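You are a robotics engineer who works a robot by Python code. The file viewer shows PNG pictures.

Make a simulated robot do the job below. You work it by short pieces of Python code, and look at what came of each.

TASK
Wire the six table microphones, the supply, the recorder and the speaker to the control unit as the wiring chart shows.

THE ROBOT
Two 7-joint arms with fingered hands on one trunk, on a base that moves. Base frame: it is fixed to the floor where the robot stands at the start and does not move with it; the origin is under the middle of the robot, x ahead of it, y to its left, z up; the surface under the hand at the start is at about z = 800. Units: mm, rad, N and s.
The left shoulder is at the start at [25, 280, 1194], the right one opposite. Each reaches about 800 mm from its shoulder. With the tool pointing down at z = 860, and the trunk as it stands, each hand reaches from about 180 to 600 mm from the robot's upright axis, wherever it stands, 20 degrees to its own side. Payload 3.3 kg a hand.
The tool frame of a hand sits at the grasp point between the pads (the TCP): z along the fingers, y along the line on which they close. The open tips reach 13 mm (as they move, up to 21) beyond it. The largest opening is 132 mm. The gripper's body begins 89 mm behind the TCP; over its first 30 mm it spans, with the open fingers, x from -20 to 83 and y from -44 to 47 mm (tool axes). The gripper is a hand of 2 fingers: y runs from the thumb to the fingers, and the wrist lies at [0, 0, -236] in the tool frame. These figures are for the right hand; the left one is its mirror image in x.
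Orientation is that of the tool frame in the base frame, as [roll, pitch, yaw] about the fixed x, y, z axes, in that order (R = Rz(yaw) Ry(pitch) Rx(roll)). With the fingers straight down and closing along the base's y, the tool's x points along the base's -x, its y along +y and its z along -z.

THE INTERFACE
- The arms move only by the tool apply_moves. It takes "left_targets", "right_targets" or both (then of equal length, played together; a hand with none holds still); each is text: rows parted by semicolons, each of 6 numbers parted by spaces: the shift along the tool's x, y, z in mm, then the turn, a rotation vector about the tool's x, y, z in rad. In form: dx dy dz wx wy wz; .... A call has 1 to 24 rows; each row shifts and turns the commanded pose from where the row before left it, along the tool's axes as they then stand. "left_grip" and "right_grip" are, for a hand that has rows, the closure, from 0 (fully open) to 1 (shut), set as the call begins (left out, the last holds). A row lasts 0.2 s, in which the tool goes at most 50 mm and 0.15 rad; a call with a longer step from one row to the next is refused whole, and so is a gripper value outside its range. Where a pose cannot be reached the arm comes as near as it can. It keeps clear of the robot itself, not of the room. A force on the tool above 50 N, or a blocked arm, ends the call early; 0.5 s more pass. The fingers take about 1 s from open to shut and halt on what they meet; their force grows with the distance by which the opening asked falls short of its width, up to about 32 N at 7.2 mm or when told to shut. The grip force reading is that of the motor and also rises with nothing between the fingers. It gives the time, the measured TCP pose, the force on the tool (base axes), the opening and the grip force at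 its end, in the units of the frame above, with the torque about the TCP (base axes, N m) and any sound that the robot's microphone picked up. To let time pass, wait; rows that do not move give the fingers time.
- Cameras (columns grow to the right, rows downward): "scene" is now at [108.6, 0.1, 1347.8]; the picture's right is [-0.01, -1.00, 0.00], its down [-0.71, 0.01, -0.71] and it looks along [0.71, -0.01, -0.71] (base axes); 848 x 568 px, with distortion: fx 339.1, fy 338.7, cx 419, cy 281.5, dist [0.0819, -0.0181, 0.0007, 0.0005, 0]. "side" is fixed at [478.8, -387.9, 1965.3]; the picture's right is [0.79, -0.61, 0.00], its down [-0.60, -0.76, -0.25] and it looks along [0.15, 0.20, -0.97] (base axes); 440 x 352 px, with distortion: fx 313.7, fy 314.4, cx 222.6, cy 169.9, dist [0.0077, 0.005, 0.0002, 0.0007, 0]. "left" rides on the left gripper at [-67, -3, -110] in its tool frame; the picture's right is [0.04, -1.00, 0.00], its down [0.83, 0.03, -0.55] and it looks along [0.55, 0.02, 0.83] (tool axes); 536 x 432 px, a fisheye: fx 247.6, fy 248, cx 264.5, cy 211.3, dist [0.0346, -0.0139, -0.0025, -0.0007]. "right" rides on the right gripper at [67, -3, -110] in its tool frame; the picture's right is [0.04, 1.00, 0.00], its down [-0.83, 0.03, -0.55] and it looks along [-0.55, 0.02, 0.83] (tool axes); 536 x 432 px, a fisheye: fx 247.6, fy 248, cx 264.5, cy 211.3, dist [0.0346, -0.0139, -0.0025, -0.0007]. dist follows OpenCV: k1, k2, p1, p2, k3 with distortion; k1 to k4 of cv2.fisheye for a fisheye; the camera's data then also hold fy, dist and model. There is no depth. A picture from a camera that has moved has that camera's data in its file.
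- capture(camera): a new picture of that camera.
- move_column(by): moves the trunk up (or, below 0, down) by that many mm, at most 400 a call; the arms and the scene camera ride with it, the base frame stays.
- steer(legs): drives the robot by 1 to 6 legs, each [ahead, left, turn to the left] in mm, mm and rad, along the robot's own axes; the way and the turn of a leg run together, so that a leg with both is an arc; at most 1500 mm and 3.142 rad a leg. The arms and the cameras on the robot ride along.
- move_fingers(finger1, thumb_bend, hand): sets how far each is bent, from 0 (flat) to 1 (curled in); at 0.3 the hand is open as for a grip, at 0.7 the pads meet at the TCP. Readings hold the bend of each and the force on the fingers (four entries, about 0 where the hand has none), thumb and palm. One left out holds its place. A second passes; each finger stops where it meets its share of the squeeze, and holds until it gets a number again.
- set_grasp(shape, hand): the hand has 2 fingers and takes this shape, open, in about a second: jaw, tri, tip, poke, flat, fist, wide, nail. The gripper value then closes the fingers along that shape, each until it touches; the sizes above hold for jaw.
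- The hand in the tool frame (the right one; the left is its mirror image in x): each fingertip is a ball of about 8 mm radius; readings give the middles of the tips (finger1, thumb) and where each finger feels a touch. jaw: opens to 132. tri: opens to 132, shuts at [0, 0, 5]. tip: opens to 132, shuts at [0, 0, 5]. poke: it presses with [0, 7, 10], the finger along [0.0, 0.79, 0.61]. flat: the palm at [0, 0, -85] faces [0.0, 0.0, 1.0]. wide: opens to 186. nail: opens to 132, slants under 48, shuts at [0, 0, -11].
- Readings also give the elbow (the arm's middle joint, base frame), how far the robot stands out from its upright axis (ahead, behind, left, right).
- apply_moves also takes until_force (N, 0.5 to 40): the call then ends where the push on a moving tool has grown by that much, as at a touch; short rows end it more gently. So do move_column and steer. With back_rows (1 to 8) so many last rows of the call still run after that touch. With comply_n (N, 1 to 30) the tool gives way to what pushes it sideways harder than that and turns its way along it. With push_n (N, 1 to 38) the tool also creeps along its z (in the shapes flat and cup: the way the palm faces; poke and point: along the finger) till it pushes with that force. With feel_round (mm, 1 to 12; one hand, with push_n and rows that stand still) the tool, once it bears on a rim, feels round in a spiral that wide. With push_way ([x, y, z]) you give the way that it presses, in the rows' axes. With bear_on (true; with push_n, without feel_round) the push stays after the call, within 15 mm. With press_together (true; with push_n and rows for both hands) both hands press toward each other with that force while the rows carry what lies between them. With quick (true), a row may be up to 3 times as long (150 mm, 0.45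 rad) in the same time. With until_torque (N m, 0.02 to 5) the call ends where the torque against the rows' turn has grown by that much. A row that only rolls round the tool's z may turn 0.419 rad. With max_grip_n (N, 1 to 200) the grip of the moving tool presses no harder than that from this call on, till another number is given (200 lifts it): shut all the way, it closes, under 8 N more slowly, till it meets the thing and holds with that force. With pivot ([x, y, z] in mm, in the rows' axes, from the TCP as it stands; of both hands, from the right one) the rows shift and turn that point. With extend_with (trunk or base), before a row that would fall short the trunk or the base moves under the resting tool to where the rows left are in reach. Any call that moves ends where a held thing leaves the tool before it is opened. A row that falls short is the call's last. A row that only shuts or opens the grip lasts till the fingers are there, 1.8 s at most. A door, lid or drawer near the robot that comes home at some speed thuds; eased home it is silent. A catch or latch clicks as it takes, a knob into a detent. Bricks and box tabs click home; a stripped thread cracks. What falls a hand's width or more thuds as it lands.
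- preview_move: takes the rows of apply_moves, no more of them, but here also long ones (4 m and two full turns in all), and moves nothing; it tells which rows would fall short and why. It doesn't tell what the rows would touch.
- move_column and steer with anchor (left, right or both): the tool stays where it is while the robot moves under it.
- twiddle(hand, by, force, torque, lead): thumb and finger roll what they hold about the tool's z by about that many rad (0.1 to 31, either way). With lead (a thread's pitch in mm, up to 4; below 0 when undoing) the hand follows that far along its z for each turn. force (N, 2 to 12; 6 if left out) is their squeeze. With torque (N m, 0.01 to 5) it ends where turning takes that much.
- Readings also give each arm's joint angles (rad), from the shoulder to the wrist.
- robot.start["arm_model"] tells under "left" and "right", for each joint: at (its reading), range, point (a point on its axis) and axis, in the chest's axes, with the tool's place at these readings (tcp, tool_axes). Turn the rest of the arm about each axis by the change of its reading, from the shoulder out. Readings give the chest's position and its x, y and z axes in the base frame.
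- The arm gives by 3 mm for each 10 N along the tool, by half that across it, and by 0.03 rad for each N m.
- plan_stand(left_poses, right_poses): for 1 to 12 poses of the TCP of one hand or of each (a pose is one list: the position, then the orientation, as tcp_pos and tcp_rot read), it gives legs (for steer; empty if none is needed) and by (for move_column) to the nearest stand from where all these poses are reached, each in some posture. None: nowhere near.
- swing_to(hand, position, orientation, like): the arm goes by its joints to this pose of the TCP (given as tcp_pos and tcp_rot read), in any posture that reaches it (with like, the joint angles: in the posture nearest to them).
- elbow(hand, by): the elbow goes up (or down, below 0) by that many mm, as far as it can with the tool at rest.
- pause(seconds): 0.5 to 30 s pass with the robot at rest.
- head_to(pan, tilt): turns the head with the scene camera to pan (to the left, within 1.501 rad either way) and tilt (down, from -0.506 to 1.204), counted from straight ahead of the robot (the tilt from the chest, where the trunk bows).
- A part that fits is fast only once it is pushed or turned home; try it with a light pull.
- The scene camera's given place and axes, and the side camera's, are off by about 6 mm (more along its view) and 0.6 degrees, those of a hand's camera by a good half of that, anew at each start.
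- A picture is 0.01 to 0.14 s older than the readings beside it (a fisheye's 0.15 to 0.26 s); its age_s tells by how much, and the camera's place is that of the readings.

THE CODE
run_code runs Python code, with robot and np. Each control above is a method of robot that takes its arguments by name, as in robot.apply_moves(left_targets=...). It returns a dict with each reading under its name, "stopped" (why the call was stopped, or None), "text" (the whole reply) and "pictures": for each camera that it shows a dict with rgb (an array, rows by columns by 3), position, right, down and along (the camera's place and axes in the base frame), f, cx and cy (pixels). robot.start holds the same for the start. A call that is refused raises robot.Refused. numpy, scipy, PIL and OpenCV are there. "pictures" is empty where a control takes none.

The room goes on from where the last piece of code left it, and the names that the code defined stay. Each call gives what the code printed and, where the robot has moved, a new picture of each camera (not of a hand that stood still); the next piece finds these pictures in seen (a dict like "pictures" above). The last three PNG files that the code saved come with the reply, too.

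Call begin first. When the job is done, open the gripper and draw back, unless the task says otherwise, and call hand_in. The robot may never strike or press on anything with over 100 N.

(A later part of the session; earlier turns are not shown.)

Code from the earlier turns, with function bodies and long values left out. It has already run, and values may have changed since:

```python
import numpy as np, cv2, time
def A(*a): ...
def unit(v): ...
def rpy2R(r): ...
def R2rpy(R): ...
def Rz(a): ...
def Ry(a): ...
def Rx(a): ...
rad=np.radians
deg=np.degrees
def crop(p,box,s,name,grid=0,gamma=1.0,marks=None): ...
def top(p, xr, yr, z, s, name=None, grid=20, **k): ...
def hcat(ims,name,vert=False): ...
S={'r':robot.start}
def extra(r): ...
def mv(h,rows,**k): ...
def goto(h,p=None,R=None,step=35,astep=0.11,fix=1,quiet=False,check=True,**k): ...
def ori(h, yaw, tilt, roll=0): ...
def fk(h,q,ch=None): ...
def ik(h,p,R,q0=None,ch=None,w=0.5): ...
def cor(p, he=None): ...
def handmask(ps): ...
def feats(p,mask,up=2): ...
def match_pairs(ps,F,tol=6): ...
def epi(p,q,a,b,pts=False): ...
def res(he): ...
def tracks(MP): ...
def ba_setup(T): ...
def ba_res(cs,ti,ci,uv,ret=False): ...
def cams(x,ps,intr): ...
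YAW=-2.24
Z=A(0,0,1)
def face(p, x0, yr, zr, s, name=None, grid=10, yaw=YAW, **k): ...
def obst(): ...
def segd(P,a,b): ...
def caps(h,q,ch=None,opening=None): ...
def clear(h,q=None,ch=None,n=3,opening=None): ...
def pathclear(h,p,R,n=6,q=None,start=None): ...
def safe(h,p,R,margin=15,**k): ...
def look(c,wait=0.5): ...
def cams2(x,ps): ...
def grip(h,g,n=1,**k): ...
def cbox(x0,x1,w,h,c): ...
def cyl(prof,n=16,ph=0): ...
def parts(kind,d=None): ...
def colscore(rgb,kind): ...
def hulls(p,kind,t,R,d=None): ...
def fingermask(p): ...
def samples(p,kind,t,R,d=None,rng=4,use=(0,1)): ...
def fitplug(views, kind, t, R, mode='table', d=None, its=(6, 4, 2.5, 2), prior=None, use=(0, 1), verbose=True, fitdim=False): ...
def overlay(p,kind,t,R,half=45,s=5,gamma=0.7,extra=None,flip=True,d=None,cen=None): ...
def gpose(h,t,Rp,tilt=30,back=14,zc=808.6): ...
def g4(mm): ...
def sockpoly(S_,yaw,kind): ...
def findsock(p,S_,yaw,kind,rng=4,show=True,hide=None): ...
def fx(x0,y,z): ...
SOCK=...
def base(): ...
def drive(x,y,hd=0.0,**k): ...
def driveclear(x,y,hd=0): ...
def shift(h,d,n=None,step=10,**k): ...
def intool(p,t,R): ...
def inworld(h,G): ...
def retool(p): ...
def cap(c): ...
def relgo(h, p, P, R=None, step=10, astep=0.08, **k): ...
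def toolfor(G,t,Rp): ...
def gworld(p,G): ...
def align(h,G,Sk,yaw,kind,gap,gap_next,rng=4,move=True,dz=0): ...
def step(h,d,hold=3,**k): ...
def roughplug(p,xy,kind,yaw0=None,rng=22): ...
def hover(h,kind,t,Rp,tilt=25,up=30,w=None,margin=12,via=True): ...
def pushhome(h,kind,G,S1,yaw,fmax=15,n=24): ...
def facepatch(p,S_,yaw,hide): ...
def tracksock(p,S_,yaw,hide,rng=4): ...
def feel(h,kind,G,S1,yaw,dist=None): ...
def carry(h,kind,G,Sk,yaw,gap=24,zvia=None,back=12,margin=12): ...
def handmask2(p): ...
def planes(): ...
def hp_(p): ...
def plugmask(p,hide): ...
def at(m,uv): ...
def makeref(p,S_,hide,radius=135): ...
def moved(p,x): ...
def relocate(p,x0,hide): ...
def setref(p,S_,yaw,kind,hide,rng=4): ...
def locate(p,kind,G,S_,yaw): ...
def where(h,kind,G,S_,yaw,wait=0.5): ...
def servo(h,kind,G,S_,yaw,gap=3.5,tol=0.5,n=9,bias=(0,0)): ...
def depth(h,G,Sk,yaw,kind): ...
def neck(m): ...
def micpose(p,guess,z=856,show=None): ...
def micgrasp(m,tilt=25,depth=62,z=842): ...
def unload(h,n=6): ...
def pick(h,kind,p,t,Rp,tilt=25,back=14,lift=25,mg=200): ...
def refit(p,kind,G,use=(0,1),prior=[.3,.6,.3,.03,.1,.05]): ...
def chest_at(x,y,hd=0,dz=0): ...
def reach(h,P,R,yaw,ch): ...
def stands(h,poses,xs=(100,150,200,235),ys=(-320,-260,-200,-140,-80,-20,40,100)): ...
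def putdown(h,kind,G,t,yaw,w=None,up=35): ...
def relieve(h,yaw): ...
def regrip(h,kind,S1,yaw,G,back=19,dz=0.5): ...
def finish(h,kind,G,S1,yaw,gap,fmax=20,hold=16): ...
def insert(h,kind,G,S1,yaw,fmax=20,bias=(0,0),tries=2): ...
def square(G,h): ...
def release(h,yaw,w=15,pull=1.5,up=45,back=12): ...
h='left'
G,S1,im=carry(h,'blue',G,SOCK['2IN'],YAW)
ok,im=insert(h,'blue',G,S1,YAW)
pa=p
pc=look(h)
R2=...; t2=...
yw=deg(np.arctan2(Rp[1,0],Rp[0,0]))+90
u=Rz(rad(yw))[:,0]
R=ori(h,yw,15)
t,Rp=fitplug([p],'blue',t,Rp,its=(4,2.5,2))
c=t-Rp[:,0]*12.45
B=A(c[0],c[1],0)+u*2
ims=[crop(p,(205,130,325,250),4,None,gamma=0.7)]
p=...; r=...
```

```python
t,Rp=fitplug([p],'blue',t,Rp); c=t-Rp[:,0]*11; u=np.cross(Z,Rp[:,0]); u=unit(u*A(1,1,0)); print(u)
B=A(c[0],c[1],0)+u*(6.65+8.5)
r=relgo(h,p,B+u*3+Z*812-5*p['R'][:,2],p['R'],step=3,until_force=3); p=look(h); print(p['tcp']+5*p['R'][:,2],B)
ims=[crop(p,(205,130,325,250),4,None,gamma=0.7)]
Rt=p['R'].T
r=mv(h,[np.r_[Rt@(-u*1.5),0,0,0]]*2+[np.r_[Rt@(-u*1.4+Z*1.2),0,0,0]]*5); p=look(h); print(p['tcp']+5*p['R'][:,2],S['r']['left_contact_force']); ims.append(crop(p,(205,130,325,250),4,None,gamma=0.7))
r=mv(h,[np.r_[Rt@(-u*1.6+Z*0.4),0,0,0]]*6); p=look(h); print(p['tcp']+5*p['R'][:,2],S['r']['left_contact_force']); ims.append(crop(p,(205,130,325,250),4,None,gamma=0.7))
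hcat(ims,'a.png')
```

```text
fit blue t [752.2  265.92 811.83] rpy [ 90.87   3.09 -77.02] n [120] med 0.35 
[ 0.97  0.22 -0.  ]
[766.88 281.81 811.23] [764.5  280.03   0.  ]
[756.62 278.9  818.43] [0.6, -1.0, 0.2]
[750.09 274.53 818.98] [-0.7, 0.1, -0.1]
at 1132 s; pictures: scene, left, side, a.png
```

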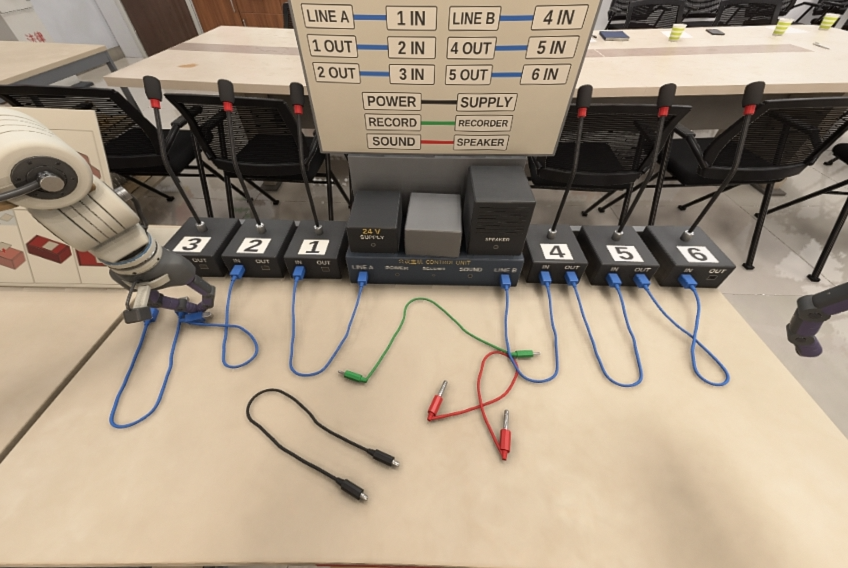

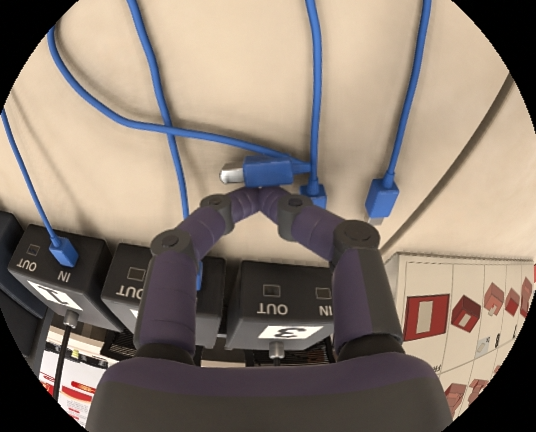

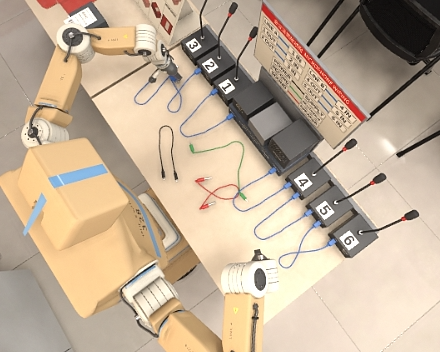

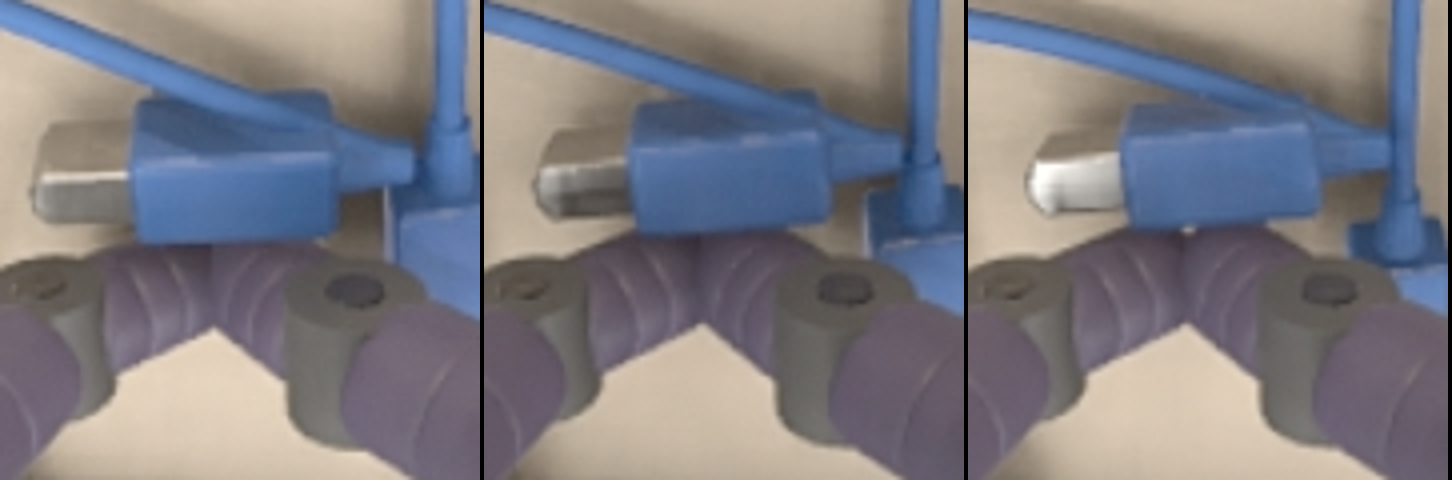

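```python
ims=[]
for k in range(3):
    r=mv(h,[np.r_[Rt@(-u*1.3+Z*0.55),0,0,0]]*4); p=look(h); print(p['tcp']+5*p['R'][:,2],S['r']['left_contact_force']); ims.append(crop(p,(205,130,325,250),4,None,gamma=0.7))
hcat(ims,'a.png')
```

```text
[743.   274.14 821.04] [0.2, -0.1, -0.2]
[737.3  273.63 825.03] [1.1, 0.2, -0.4]
[732.93 270.99 826.32] [0.9, 0.0, -0.1]
at 1136 s; pictures: scene, left, side, a.png
```

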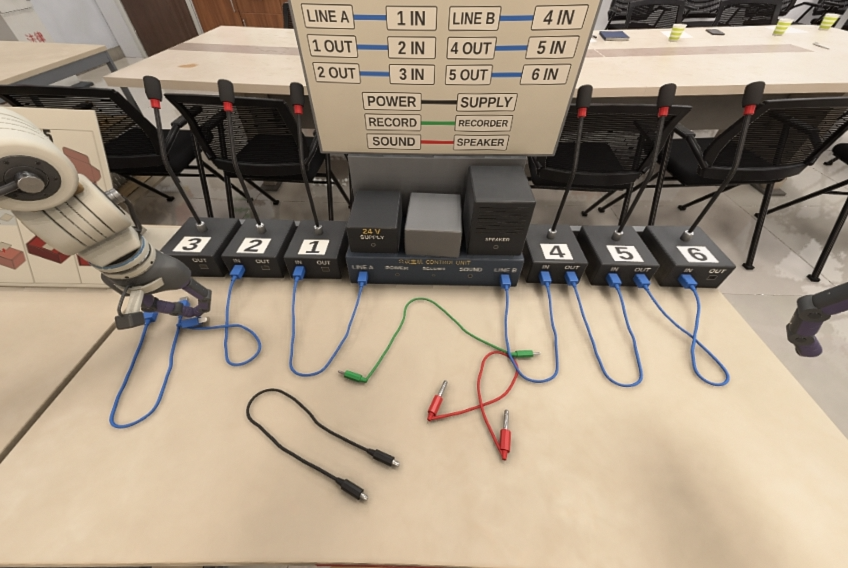

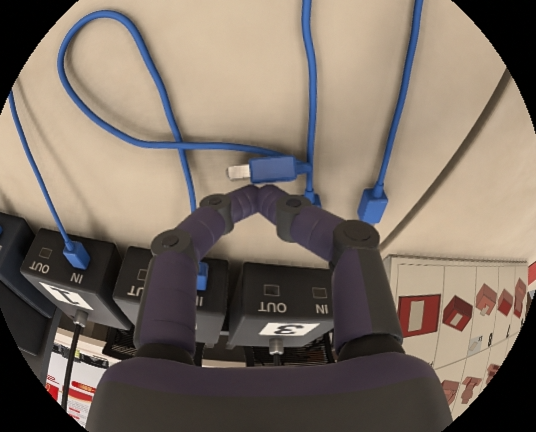

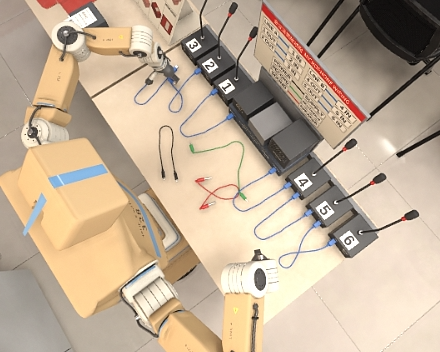

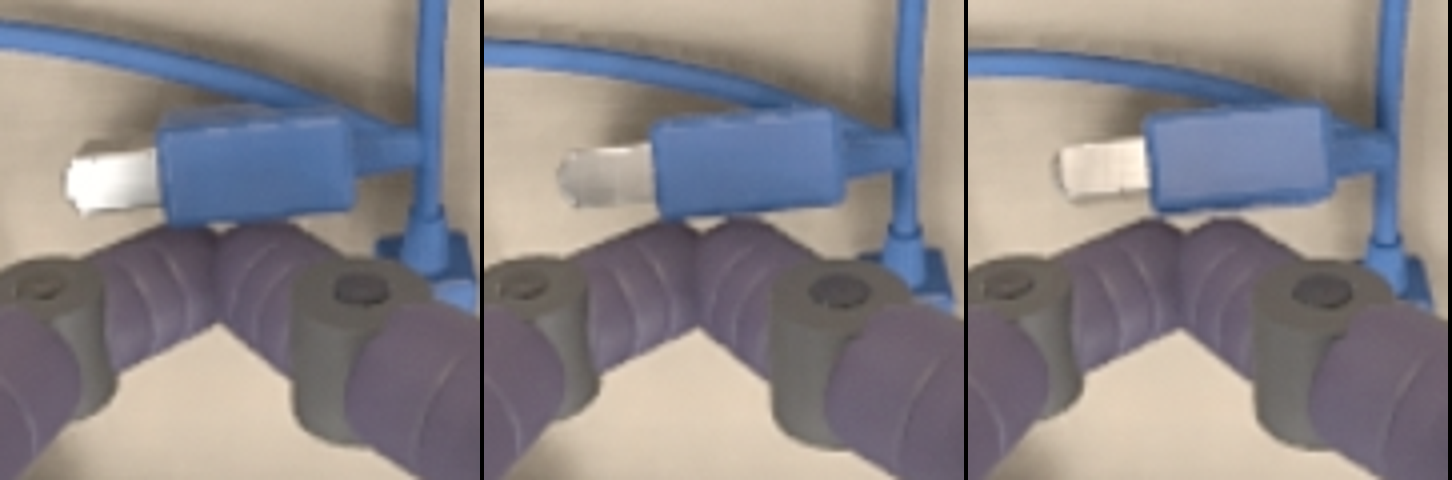

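```python
ims=[]
for k in range(3):
    r=mv(h,[np.r_[Rt@(-u*1.2-Z*0.1),0,0,0]]*4); p=look(h); print(p['tcp']+5*p['R'][:,2],S['r']['left_contact_force']); ims.append(crop(p,(205,130,325,250),4,None,gamma=0.7))
hcat(ims,'a.png')
```

```text
[727.66 271.   827.04] [0.3, 0.8, 0.8]
[724.09 270.66 825.21] [0.4, 0.6, 0.9]
[718.17 269.01 826.78] [0.5, 0.3, -0.1]
at 1141 s; pictures: scene, left, side, a.png
```

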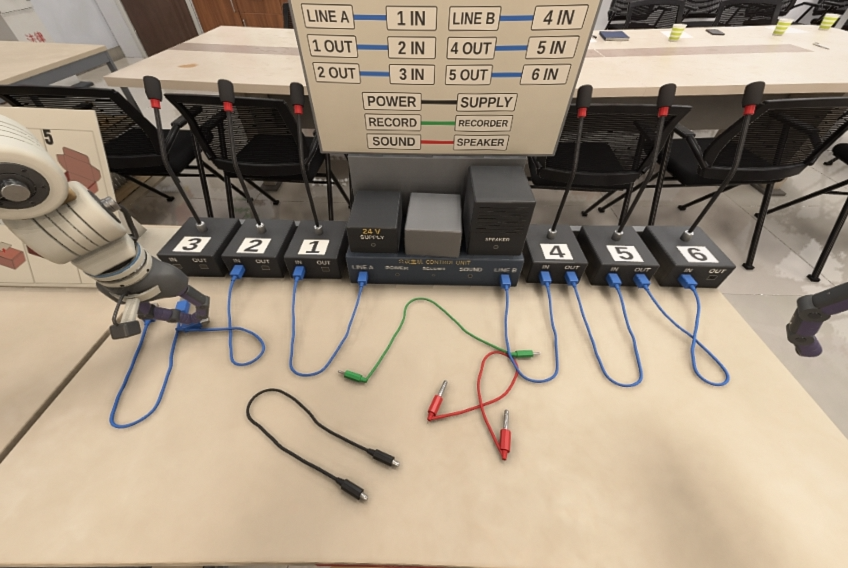

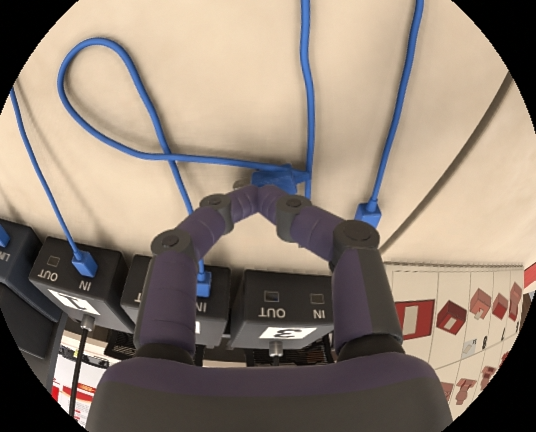

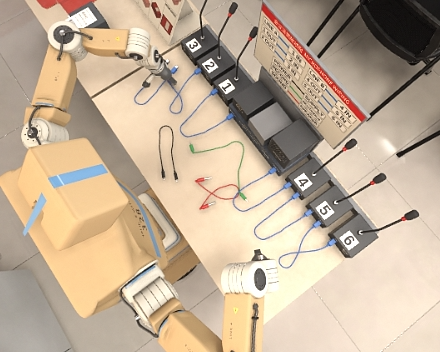

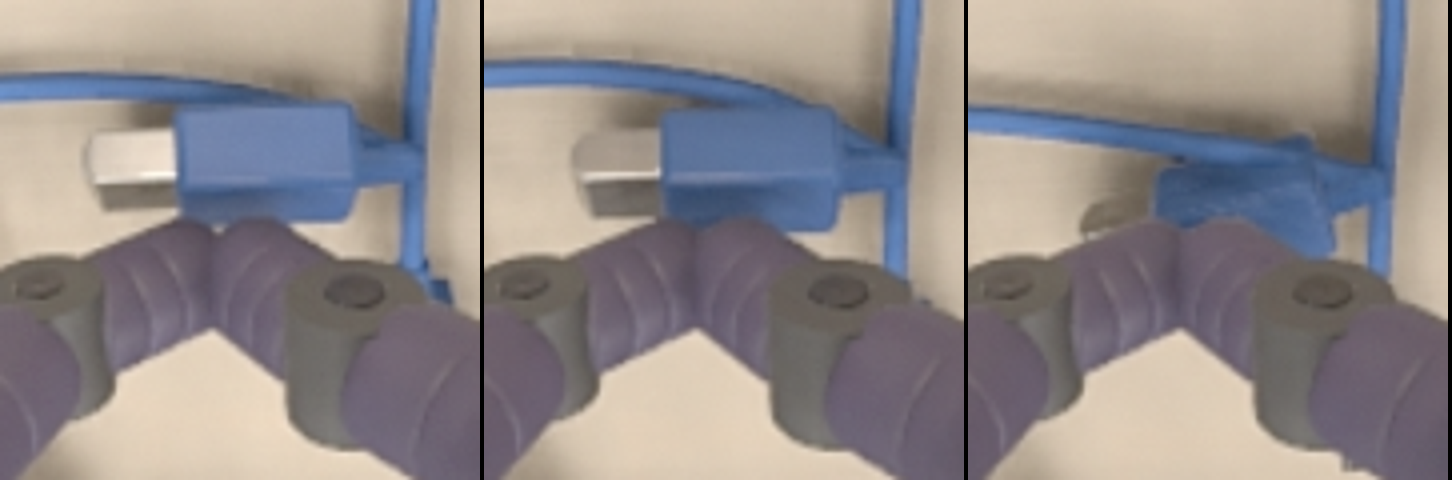

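```python
r=shift(h,A(-5,-15,35),step=10); r=grip(h,g4(40),n=2); p=look(h)
t,Rp=roughplug(p,(728,275),'blue',-75); t,Rp=fitplug([p],'blue',t+Z*0.7,Rp@Rx(rad(90)),its=(4,2.5,2))
top(p,(660,800),(190,350),806,6,'a.png',10)
```

```text
fit blue t [727.78 266.16 806.7 ] rpy [  0.     0.   -61.97] n [78] med 0.16 
 fit blue t [727.76 266.19 806.63] rpy [ 90.     0.54 -61.97] n [75] med 0.18
at 1144 s; pictures: scene, left, side, a.png
```

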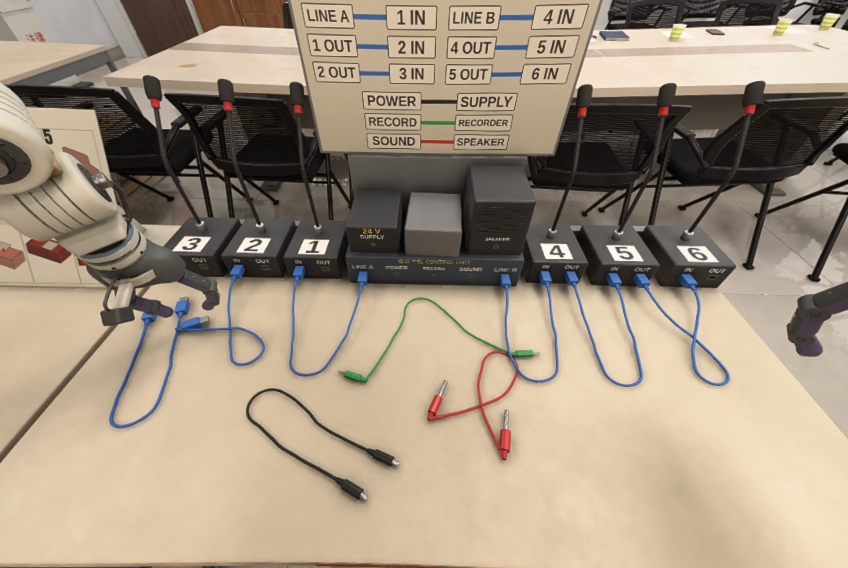

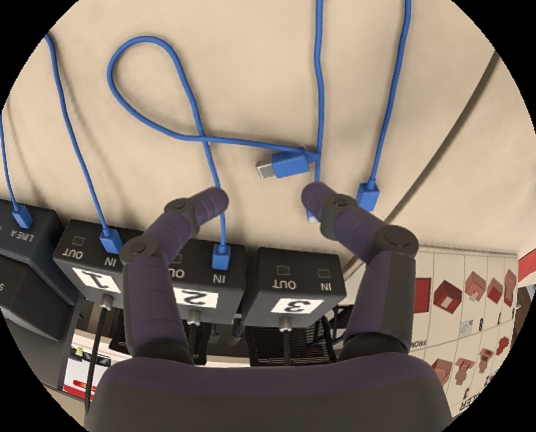

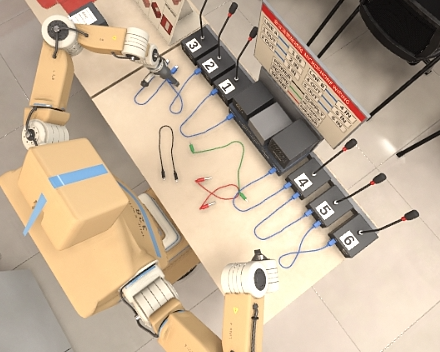

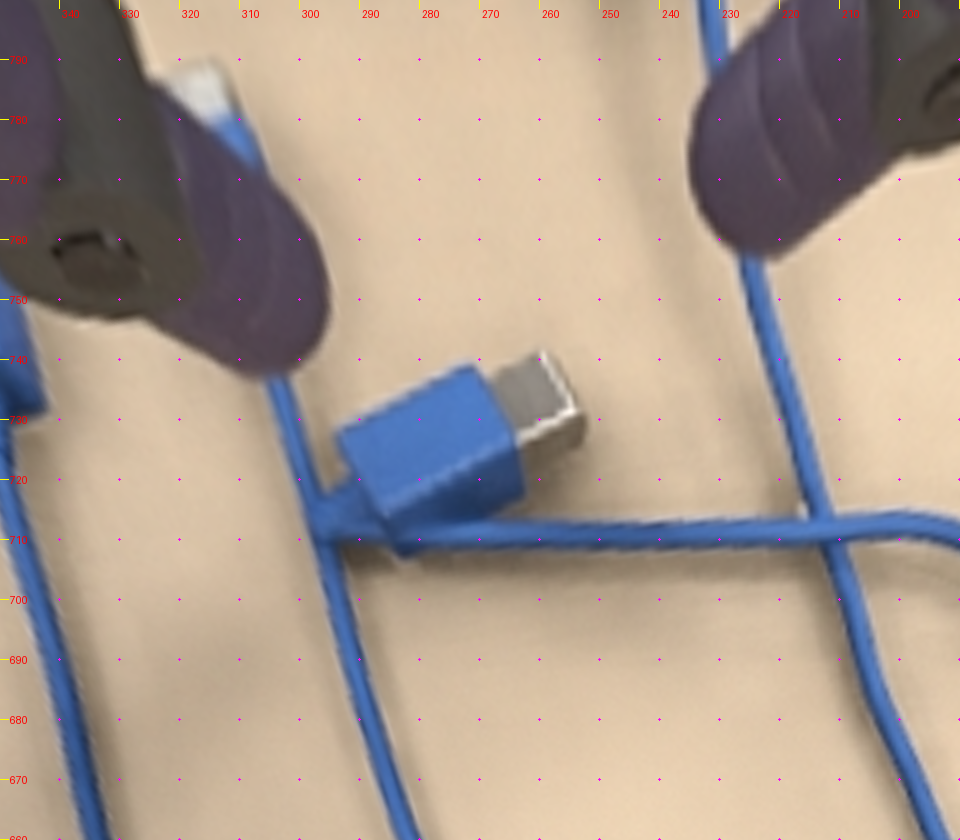

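```python
pa=p
r=safe(h,A(715,290,850),ori(h,-62,20),quiet=True,fix=0,grip=g4(28)); p=look(h); ims=[]
t,Rp=roughplug(p,(722,277),'blue',-62)
for ro in (0,90):
    t2,R2=fitplug([p,pa],'blue',t,Rp@Rx(rad(ro)),mode='free',prior=[5,5,5,.2,.2,.3]); ims.append(overlay(p,'blue',t2,R2,35,7))
hcat(ims,'a.png')
```

```text
fit blue t [728.76 265.28 806.7 ] rpy [ -0.     0.   -61.32] n [64] med 0.29 
 fit blue t [727.72 266.02 807.12] rpy [ -4.63   0.38 -61.86] n [65, 81] med 0.28 
 fit blue t [727.17 265.82 807.49] rpy [ 77.13  -2.2  -64.25] n [61, 81] med 0.28
at 1148 s; pictures: scene, left, side, a.png
```

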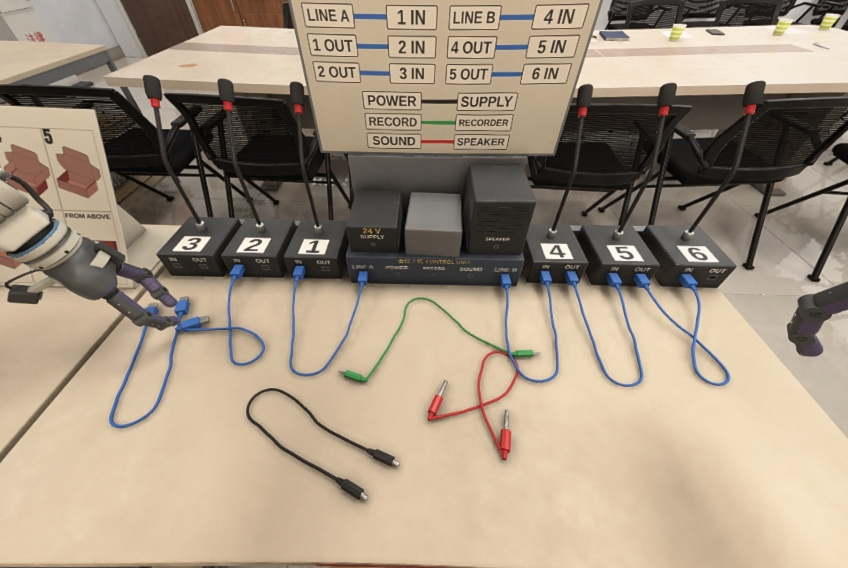

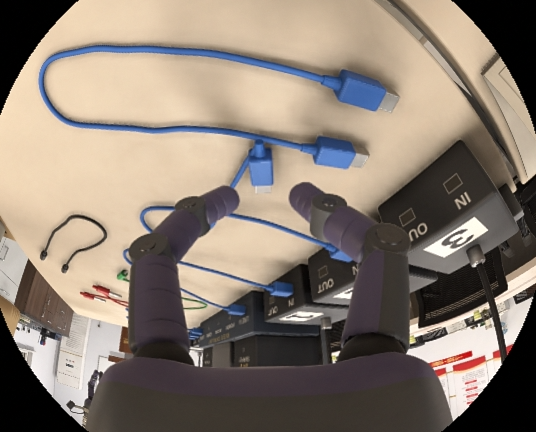

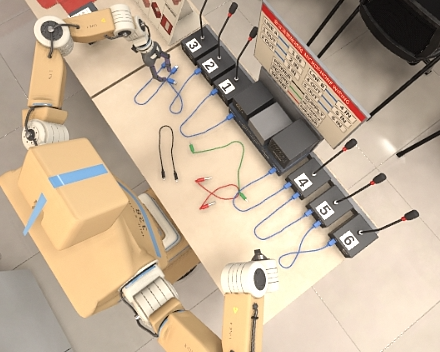

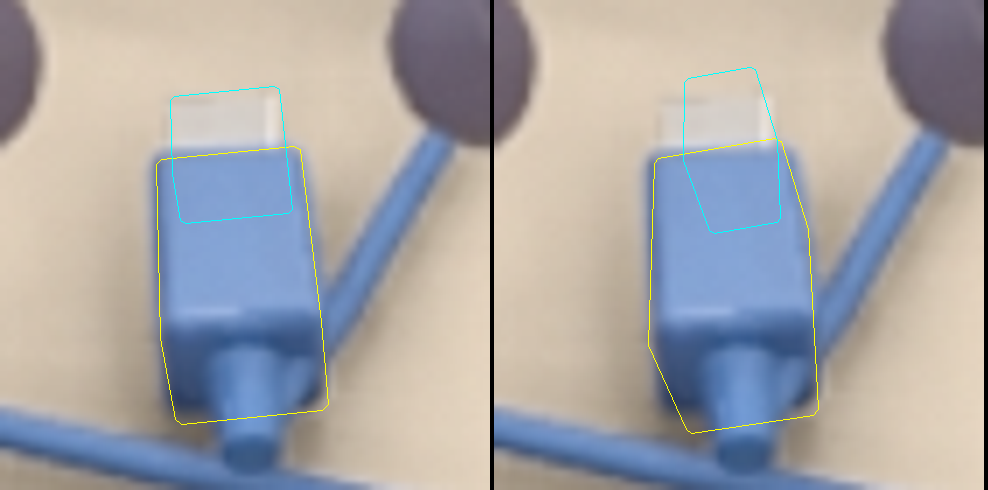

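```python
t,Rp=fitplug([p],'blue',t,Rp)
P,R=gpose(h,t,Rp,25,back=-19,zc=811.5)
r=grip(h,g4(21),n=2); r=relgo(h,p,P+Z*20,R,step=8); p=look(h); t,Rp=fitplug([p],'blue',t,Rp); P,R=gpose(h,t,Rp,25,back=-19,zc=811.5)
r=relgo(h,p,P,R,step=4,until_force=3); p=look(h); ims=[crop(p,(195,110,335,250),3.5,None,gamma=0.7)]; print(r['stopped'],p['tcp']+5*p['R'][:,2])
for bk in (-2,11):
    t,Rp=fitplug([p],'blue',t,Rp); P,R=gpose(h,t,Rp,25,back=bk,zc=811.5)
    r=relgo(h,p,P,R,step=3,until_force=3); p=look(h); ims.append(crop(p,(195,110,335,250),3.5,None,gamma=0.7)); print(r['stopped'],p['tcp']+5*p['R'][:,2])
hcat(ims,'a.png')
```

```text
fit blue t [729.21 265.48 806.7 ] rpy [  0.     0.   -59.28] n [61] med 0.33 
 fit blue t [729.15 265.19 806.7 ] rpy [  0.    -0.   -60.63] n [86] med 0.35 
None [738.93 250.47 811.38]
 fit blue t [729.03 266.66 806.7 ] rpy [ -0.    0.  -61.1] n [98] med 0.39 
None [731.38 265.37 811.86]
 fit blue t [730.55 265.74 806.7 ] rpy [  0.     0.   -58.39] n [89] med 0.44 
None [724.53 274.37 810.18]
at 1156 s; pictures: scene, left, side, a.png
```

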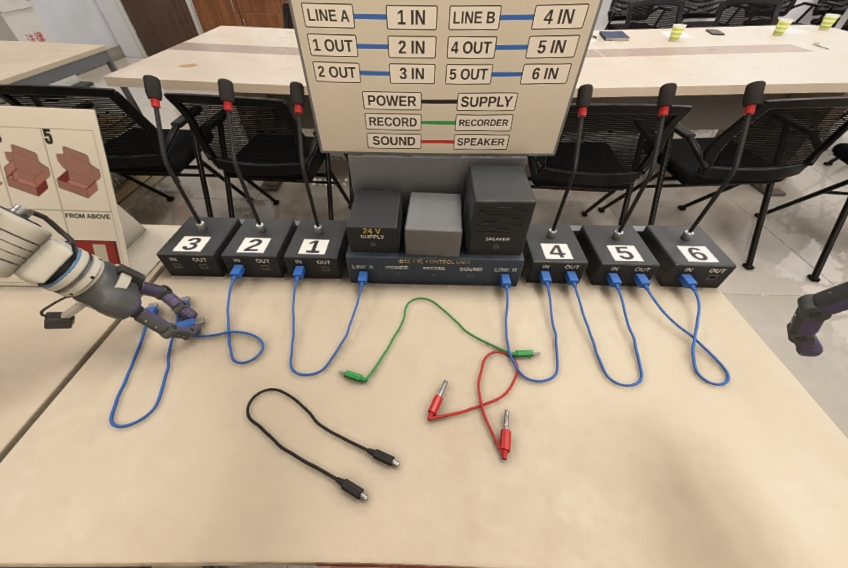

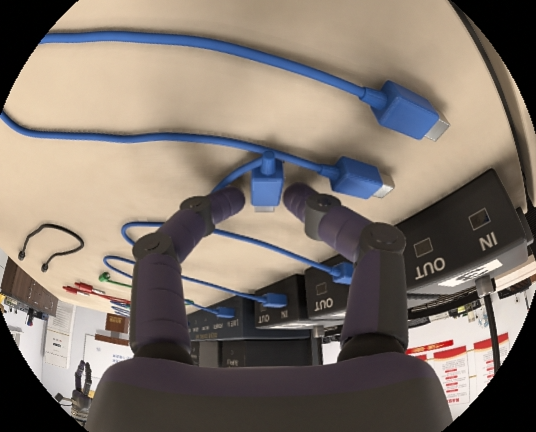

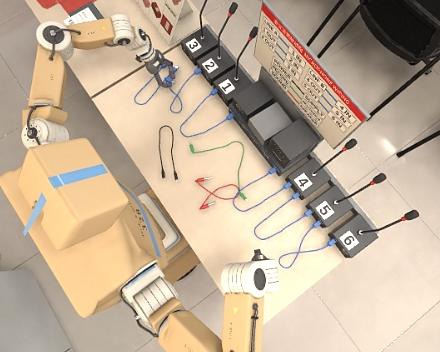

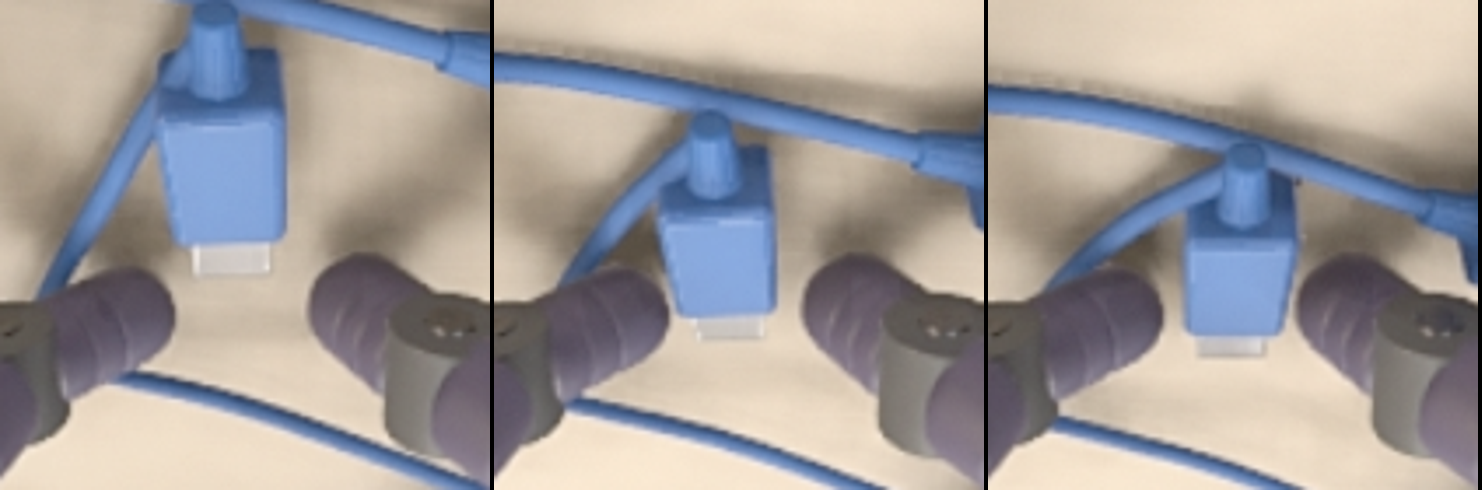

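```python
t,Rp=fitplug([p],'blue',t,Rp); e=Rp.T@(p['tcp']+5*p['R'][:,2]-t); print(e)
if e[0]>-11:
    P,R=gpose(h,t,Rp,25,back=14,zc=811); r=relgo(h,p,P,R,step=2,until_force=3); p=look(h); t,Rp=fitplug([p],'blue',t,Rp); print(Rp.T@(p['tcp']+5*p['R'][:,2]-t))
i0=overlay(p,'blue',t,Rp,40,4)
r=grip(h,1.0,n=5,push_n=3,max_grip_n=200); print(r['left_opening'],r['left_gripper_force'])
p=look(h); t,Rp=fitplug([p],'blue',t,Rp,prior=[30,30,0.7,.05,.0001,.5],its=(4,2.5,2)); G=intool(p,t,Rp); i1=overlay(p,'blue',t,Rp,40,4)
r=shift(h,Z*35,step=7); extra(r); p=look(h); G=refit(p,'blue',G); print(G[0],deg(R2rpy(G[1])),r['left_opening'],r['left_gripper_force'])
hcat([i0,i1,overlay(p,'blue',*gworld(p,G),40,4)],'a.png')
```

```text
fit blue t [726.4  272.48 806.7 ] rpy [  0.     0.   -63.82] n [87] med 0.30 
[-2.52 -0.85  3.47]
 fit blue t [711.23 285.58 806.7 ] rpy [ -0.    0.  -90.7] n [29] med 0.15 
[-0.98  8.11  4.14]
12.6 32.3
 fit blue t [708.56 281.09 806.46] rpy [   3.34    0.38 -103.62] n [36] med 0.20 
[-3.65 13.06  7.88] [164.47 -16.42  49.89] 12.6 32.4
at 1163 s; pictures: scene, left, side, a.png
```

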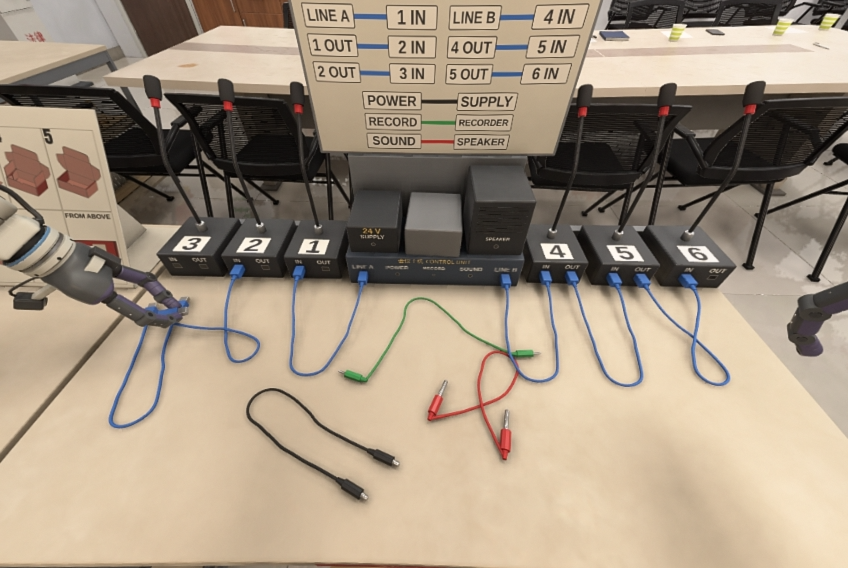

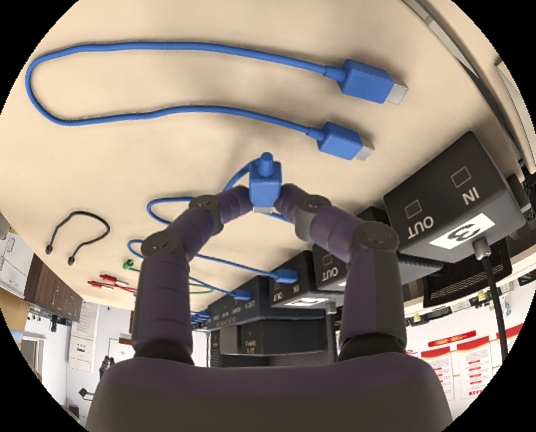

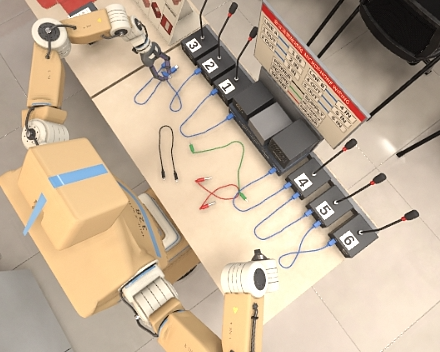

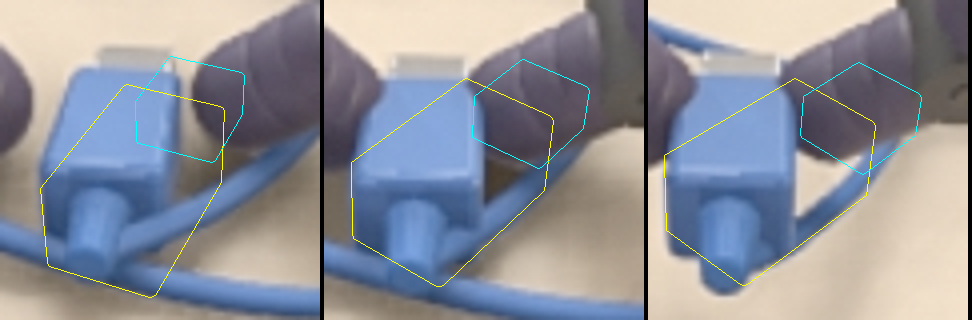

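```python
G0=(A(0.5,0.5,9),Rx(np.pi)@Ry(rad(25))); G0=(G0[0],rpy2R(rad(A(180,-25,0))))
G=refit(p,'blue',G0,prior=[3,2,.7,.03,.1,.05]); G=refit(p,'blue',G); print(G[0],deg(R2rpy(G[1]))); a=overlay(p,'blue',*gworld(p,G),40,4)
P,R=toolfor(G,A(720,240,865),Rz(rad(-40))); r=safe(h,P,R,step=12,quiet=True,fix=0); extra(r)
P,R=toolfor(G,A(745,163,850),Rz(rad(0))); r=safe(h,P,R,step=12,quiet=True,fix=0); extra(r)
p=look(h); G=refit(p,'blue',G); print(G[0],deg(R2rpy(G[1]))); b=overlay(p,'blue',*gworld(p,G),40,4); hcat([a,b],'a.png')
```

```text
[0.54 0.14 8.06] [-179.9   -29.24    5.33]
[0.44 0.09 8.05] [-179.01  -30.07    2.97]
at 1167 s; pictures: scene, left, side, a.png
```

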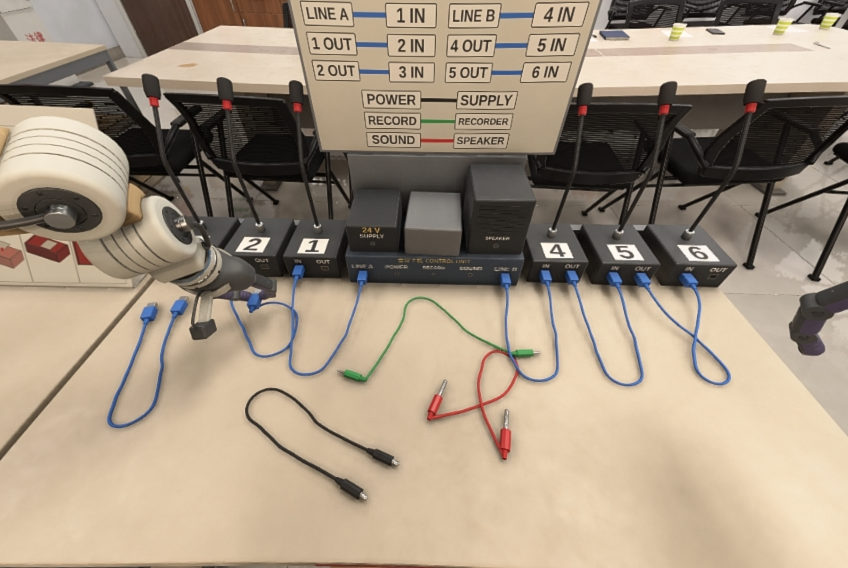

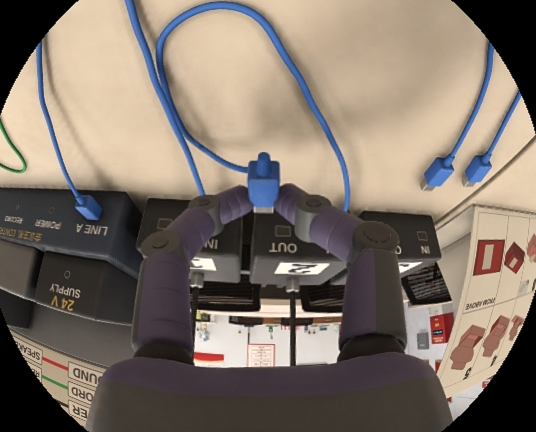

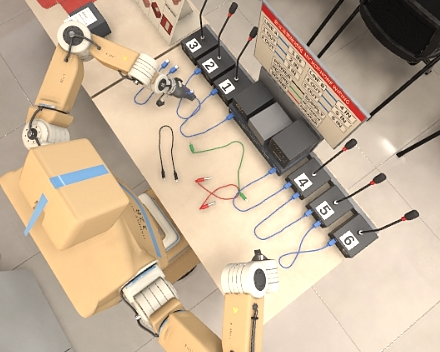

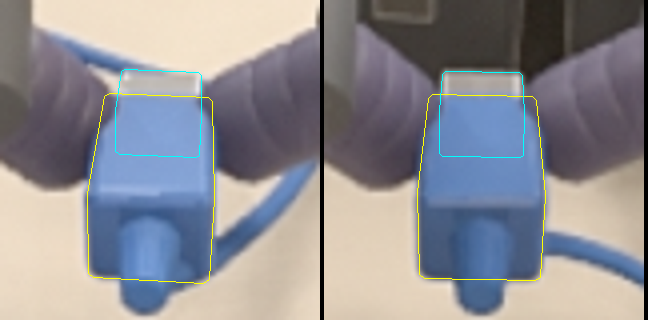

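```python
P,R=toolfor(G,A(765,150,885),Rz(rad(0))); r=safe(h,P,R,step=12,quiet=True,fix=0); extra(r)
P,R=toolfor(G,A(775,52,880),Rz(rad(-2))); r=safe(h,P,R,step=12,quiet=True,fix=0); extra(r)
P,R=toolfor(G,A(778,52,816),Rz(rad(-2))); r=goto(h,P,R,step=8,quiet=True,fix=0,until_force=4); extra(r)
r=shift(h,-Z*14,step=2,until_force=2.5); p=look(h); print(gworld(p,G)[0],r['stopped']); a=crop(p,(165,80,365,260),3,None,gamma=.7)
r=grip(h,g4(26),n=3); p=look(h); t,Rp=fitplug([p],'blue',A(*gworld(p,G)[0][:2],806.7),Rz(rad(-2)))
hcat([a,overlay(p,'blue',t,Rp,90,3)],'a.png')
```

```text
[778.49  53.01 806.82] stopped in row 7 (left hand): the force on the tool changed by as much as was asked; the commanded pose now lies on the row's line, as far along as the tool got
 fit blue t [779.96  52.39 806.7 ] rpy [ 0.    0.   -0.75] n [93] med 0.25
at 1179 s; pictures: scene, left, side, a.png
```

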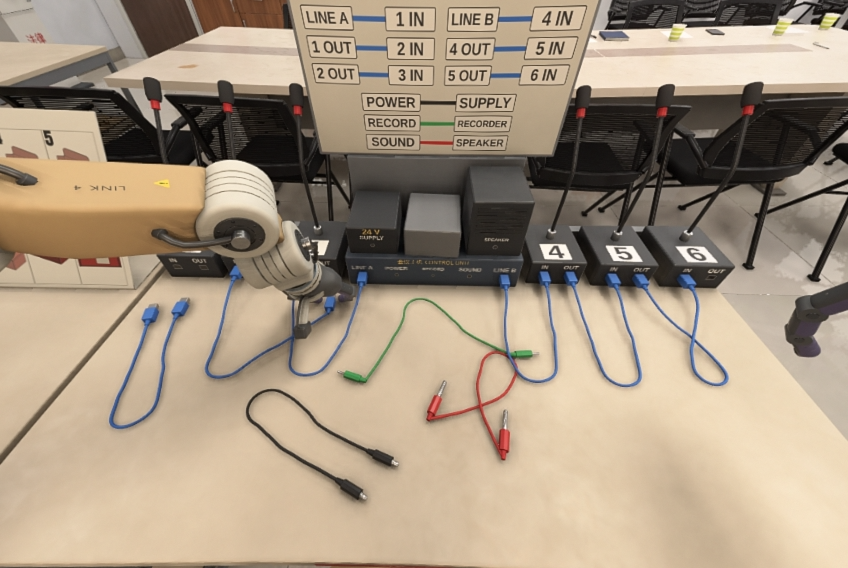

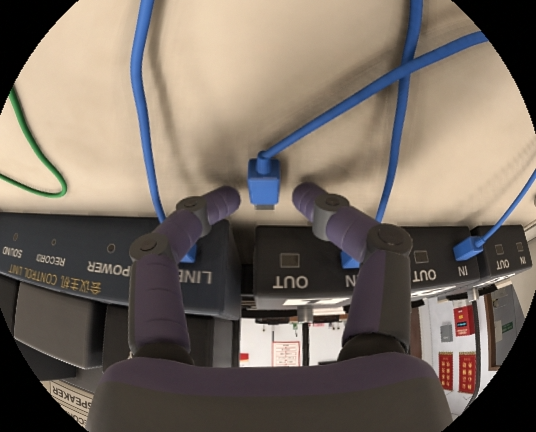

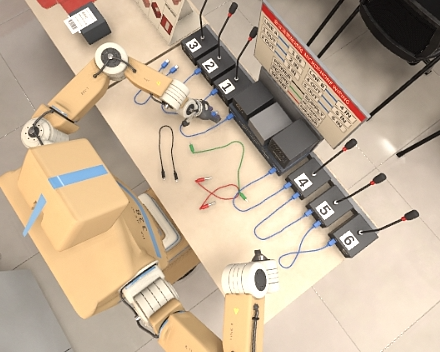

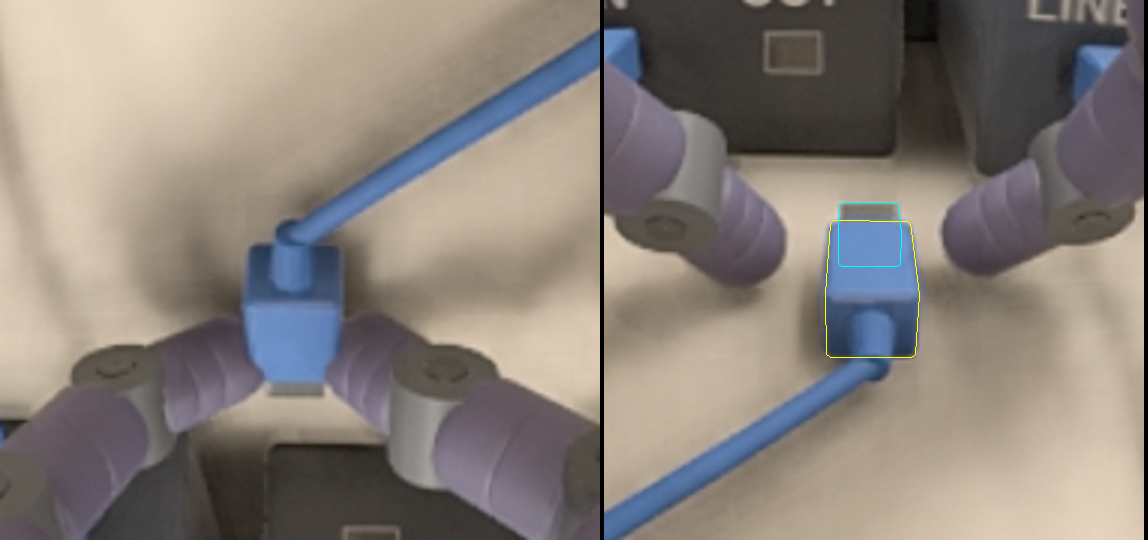

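```python
G,im=pick(h,'blue',p,t,Rp,lift=30,back=16); G=square(G,h); im.save('a.png')
G,S1,im=carry(h,'blue',G,SOCK['1OUT'],YAW,back=0,zvia=836); im.save('b.png')
```

```text
down: tip z 810.2 [-0.2, -0.5, 1.5] touched
 grip point in tool [-2.35  0.01  7.74]
 shut 13.5 26.5 [[-0.6, 12.7, 4.5], [-0.3, -14.0, 2.4]] [-0.4, 0.3, 1.5]
 fit blue t [780.58  51.41 806.19] rpy [ 0.93  0.   -0.75] n [53] med 0.26 
 G [13.45  0.04 15.21] [-178.83  -25.08   -0.23] -> [13.08 -0.3  15.32] [-179.84  -26.32    0.36] lifted 13.1 14.3
 G [12.97 -0.29 15.16] [179.91 -26.62   0.27] 14.1
 socket off dy 0.4 dz 0.6 score 44.2 n 51
 q [1.801, 0.337, -1.876, 1.485, -1.134, -0.225, 1.11] [(120, 'f2', 'neck1'), (170, 'f2', 'neck2')]
at 1190 s; pictures: scene, left, side, a.png, b.png
```

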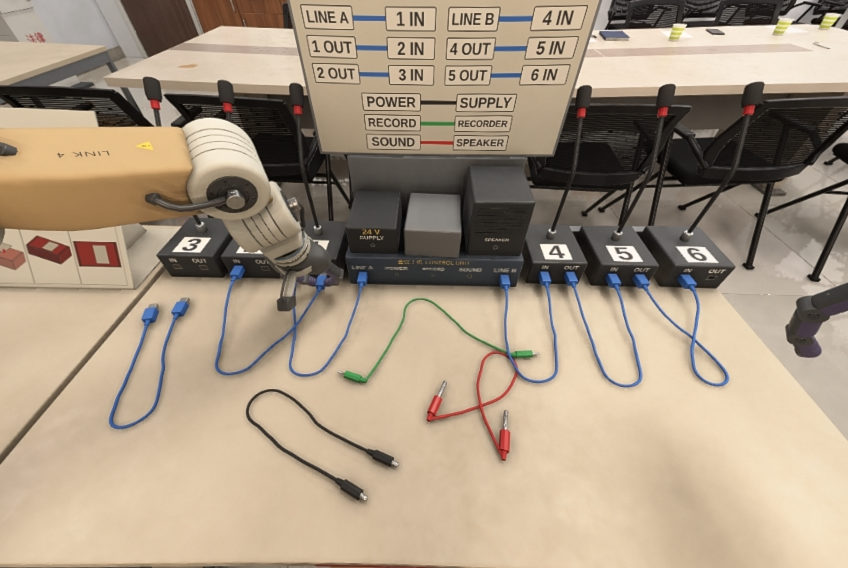

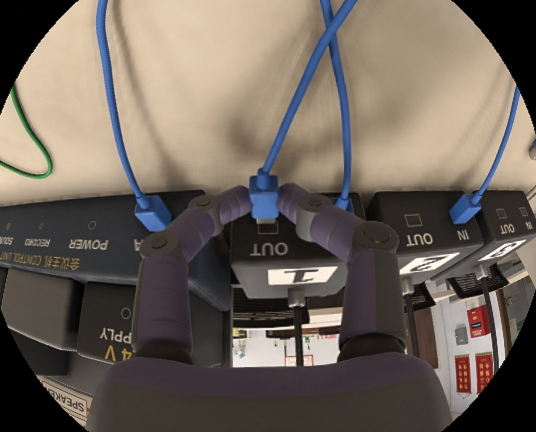

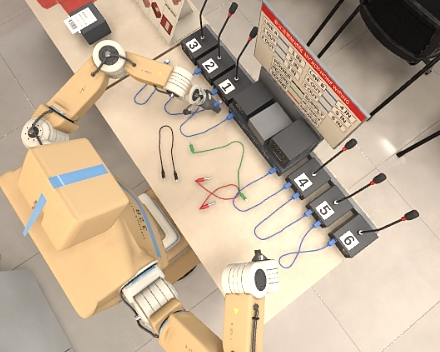

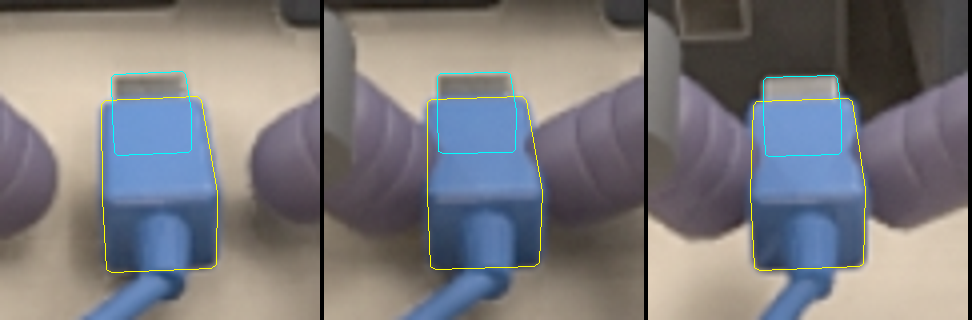

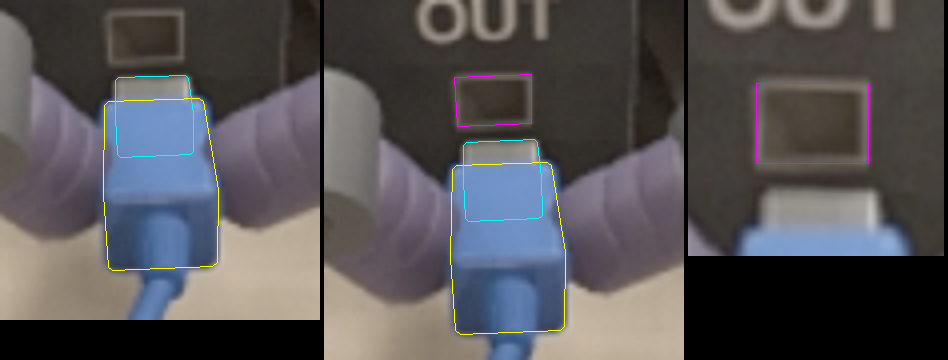

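```python
ok,im=insert(h,'blue',G,S1,YAW); im.save('a.png'); print(ok)
if ok:
    release(h,YAW,w=15); p=look(h); top(p,(700,880),(-30,260),836,3.6,'b.png',20)
```

```text
servo (10.7 1.1 -0.3 c0.95) (3.8 0.8 -0.3 c0.96) (3.6 -0.4 0.1 c0.95)
 feel: tip->socket [-7.72  0.04  0.08] c0.93 [-0.8, 0.1, -2.3] True
 push 4.9:-4,1,0 | 4.8:-5,2,-1 | 4.3:-7,2,-1
 ball [-20.04  -1.42   3.61] ball [-20.76  -0.31   1.22] ball [-21.18   0.85   0.63] ball [-21.58  -0.04  -0.03] shut 11.5 31.2 [2.5, -0.2, 0.2] [[-0.1, 12.9, 4.9], [-0.5, -12.3, 3.4]]
 push 5.1:-0,-0,-0 | 4.7:-5,1,1 | 4.2:-9,0,-1 | 3.0:-11,-0,0 | 2.3:-13,-0,0 | -1.2:-9,0,0 heard: snap | -1.4:-12,0,-1
True
 pull [-12.41  -7.79  -2.31   1.82]
at 1224 s; pictures: scene, left, side, a.png, b.png
```

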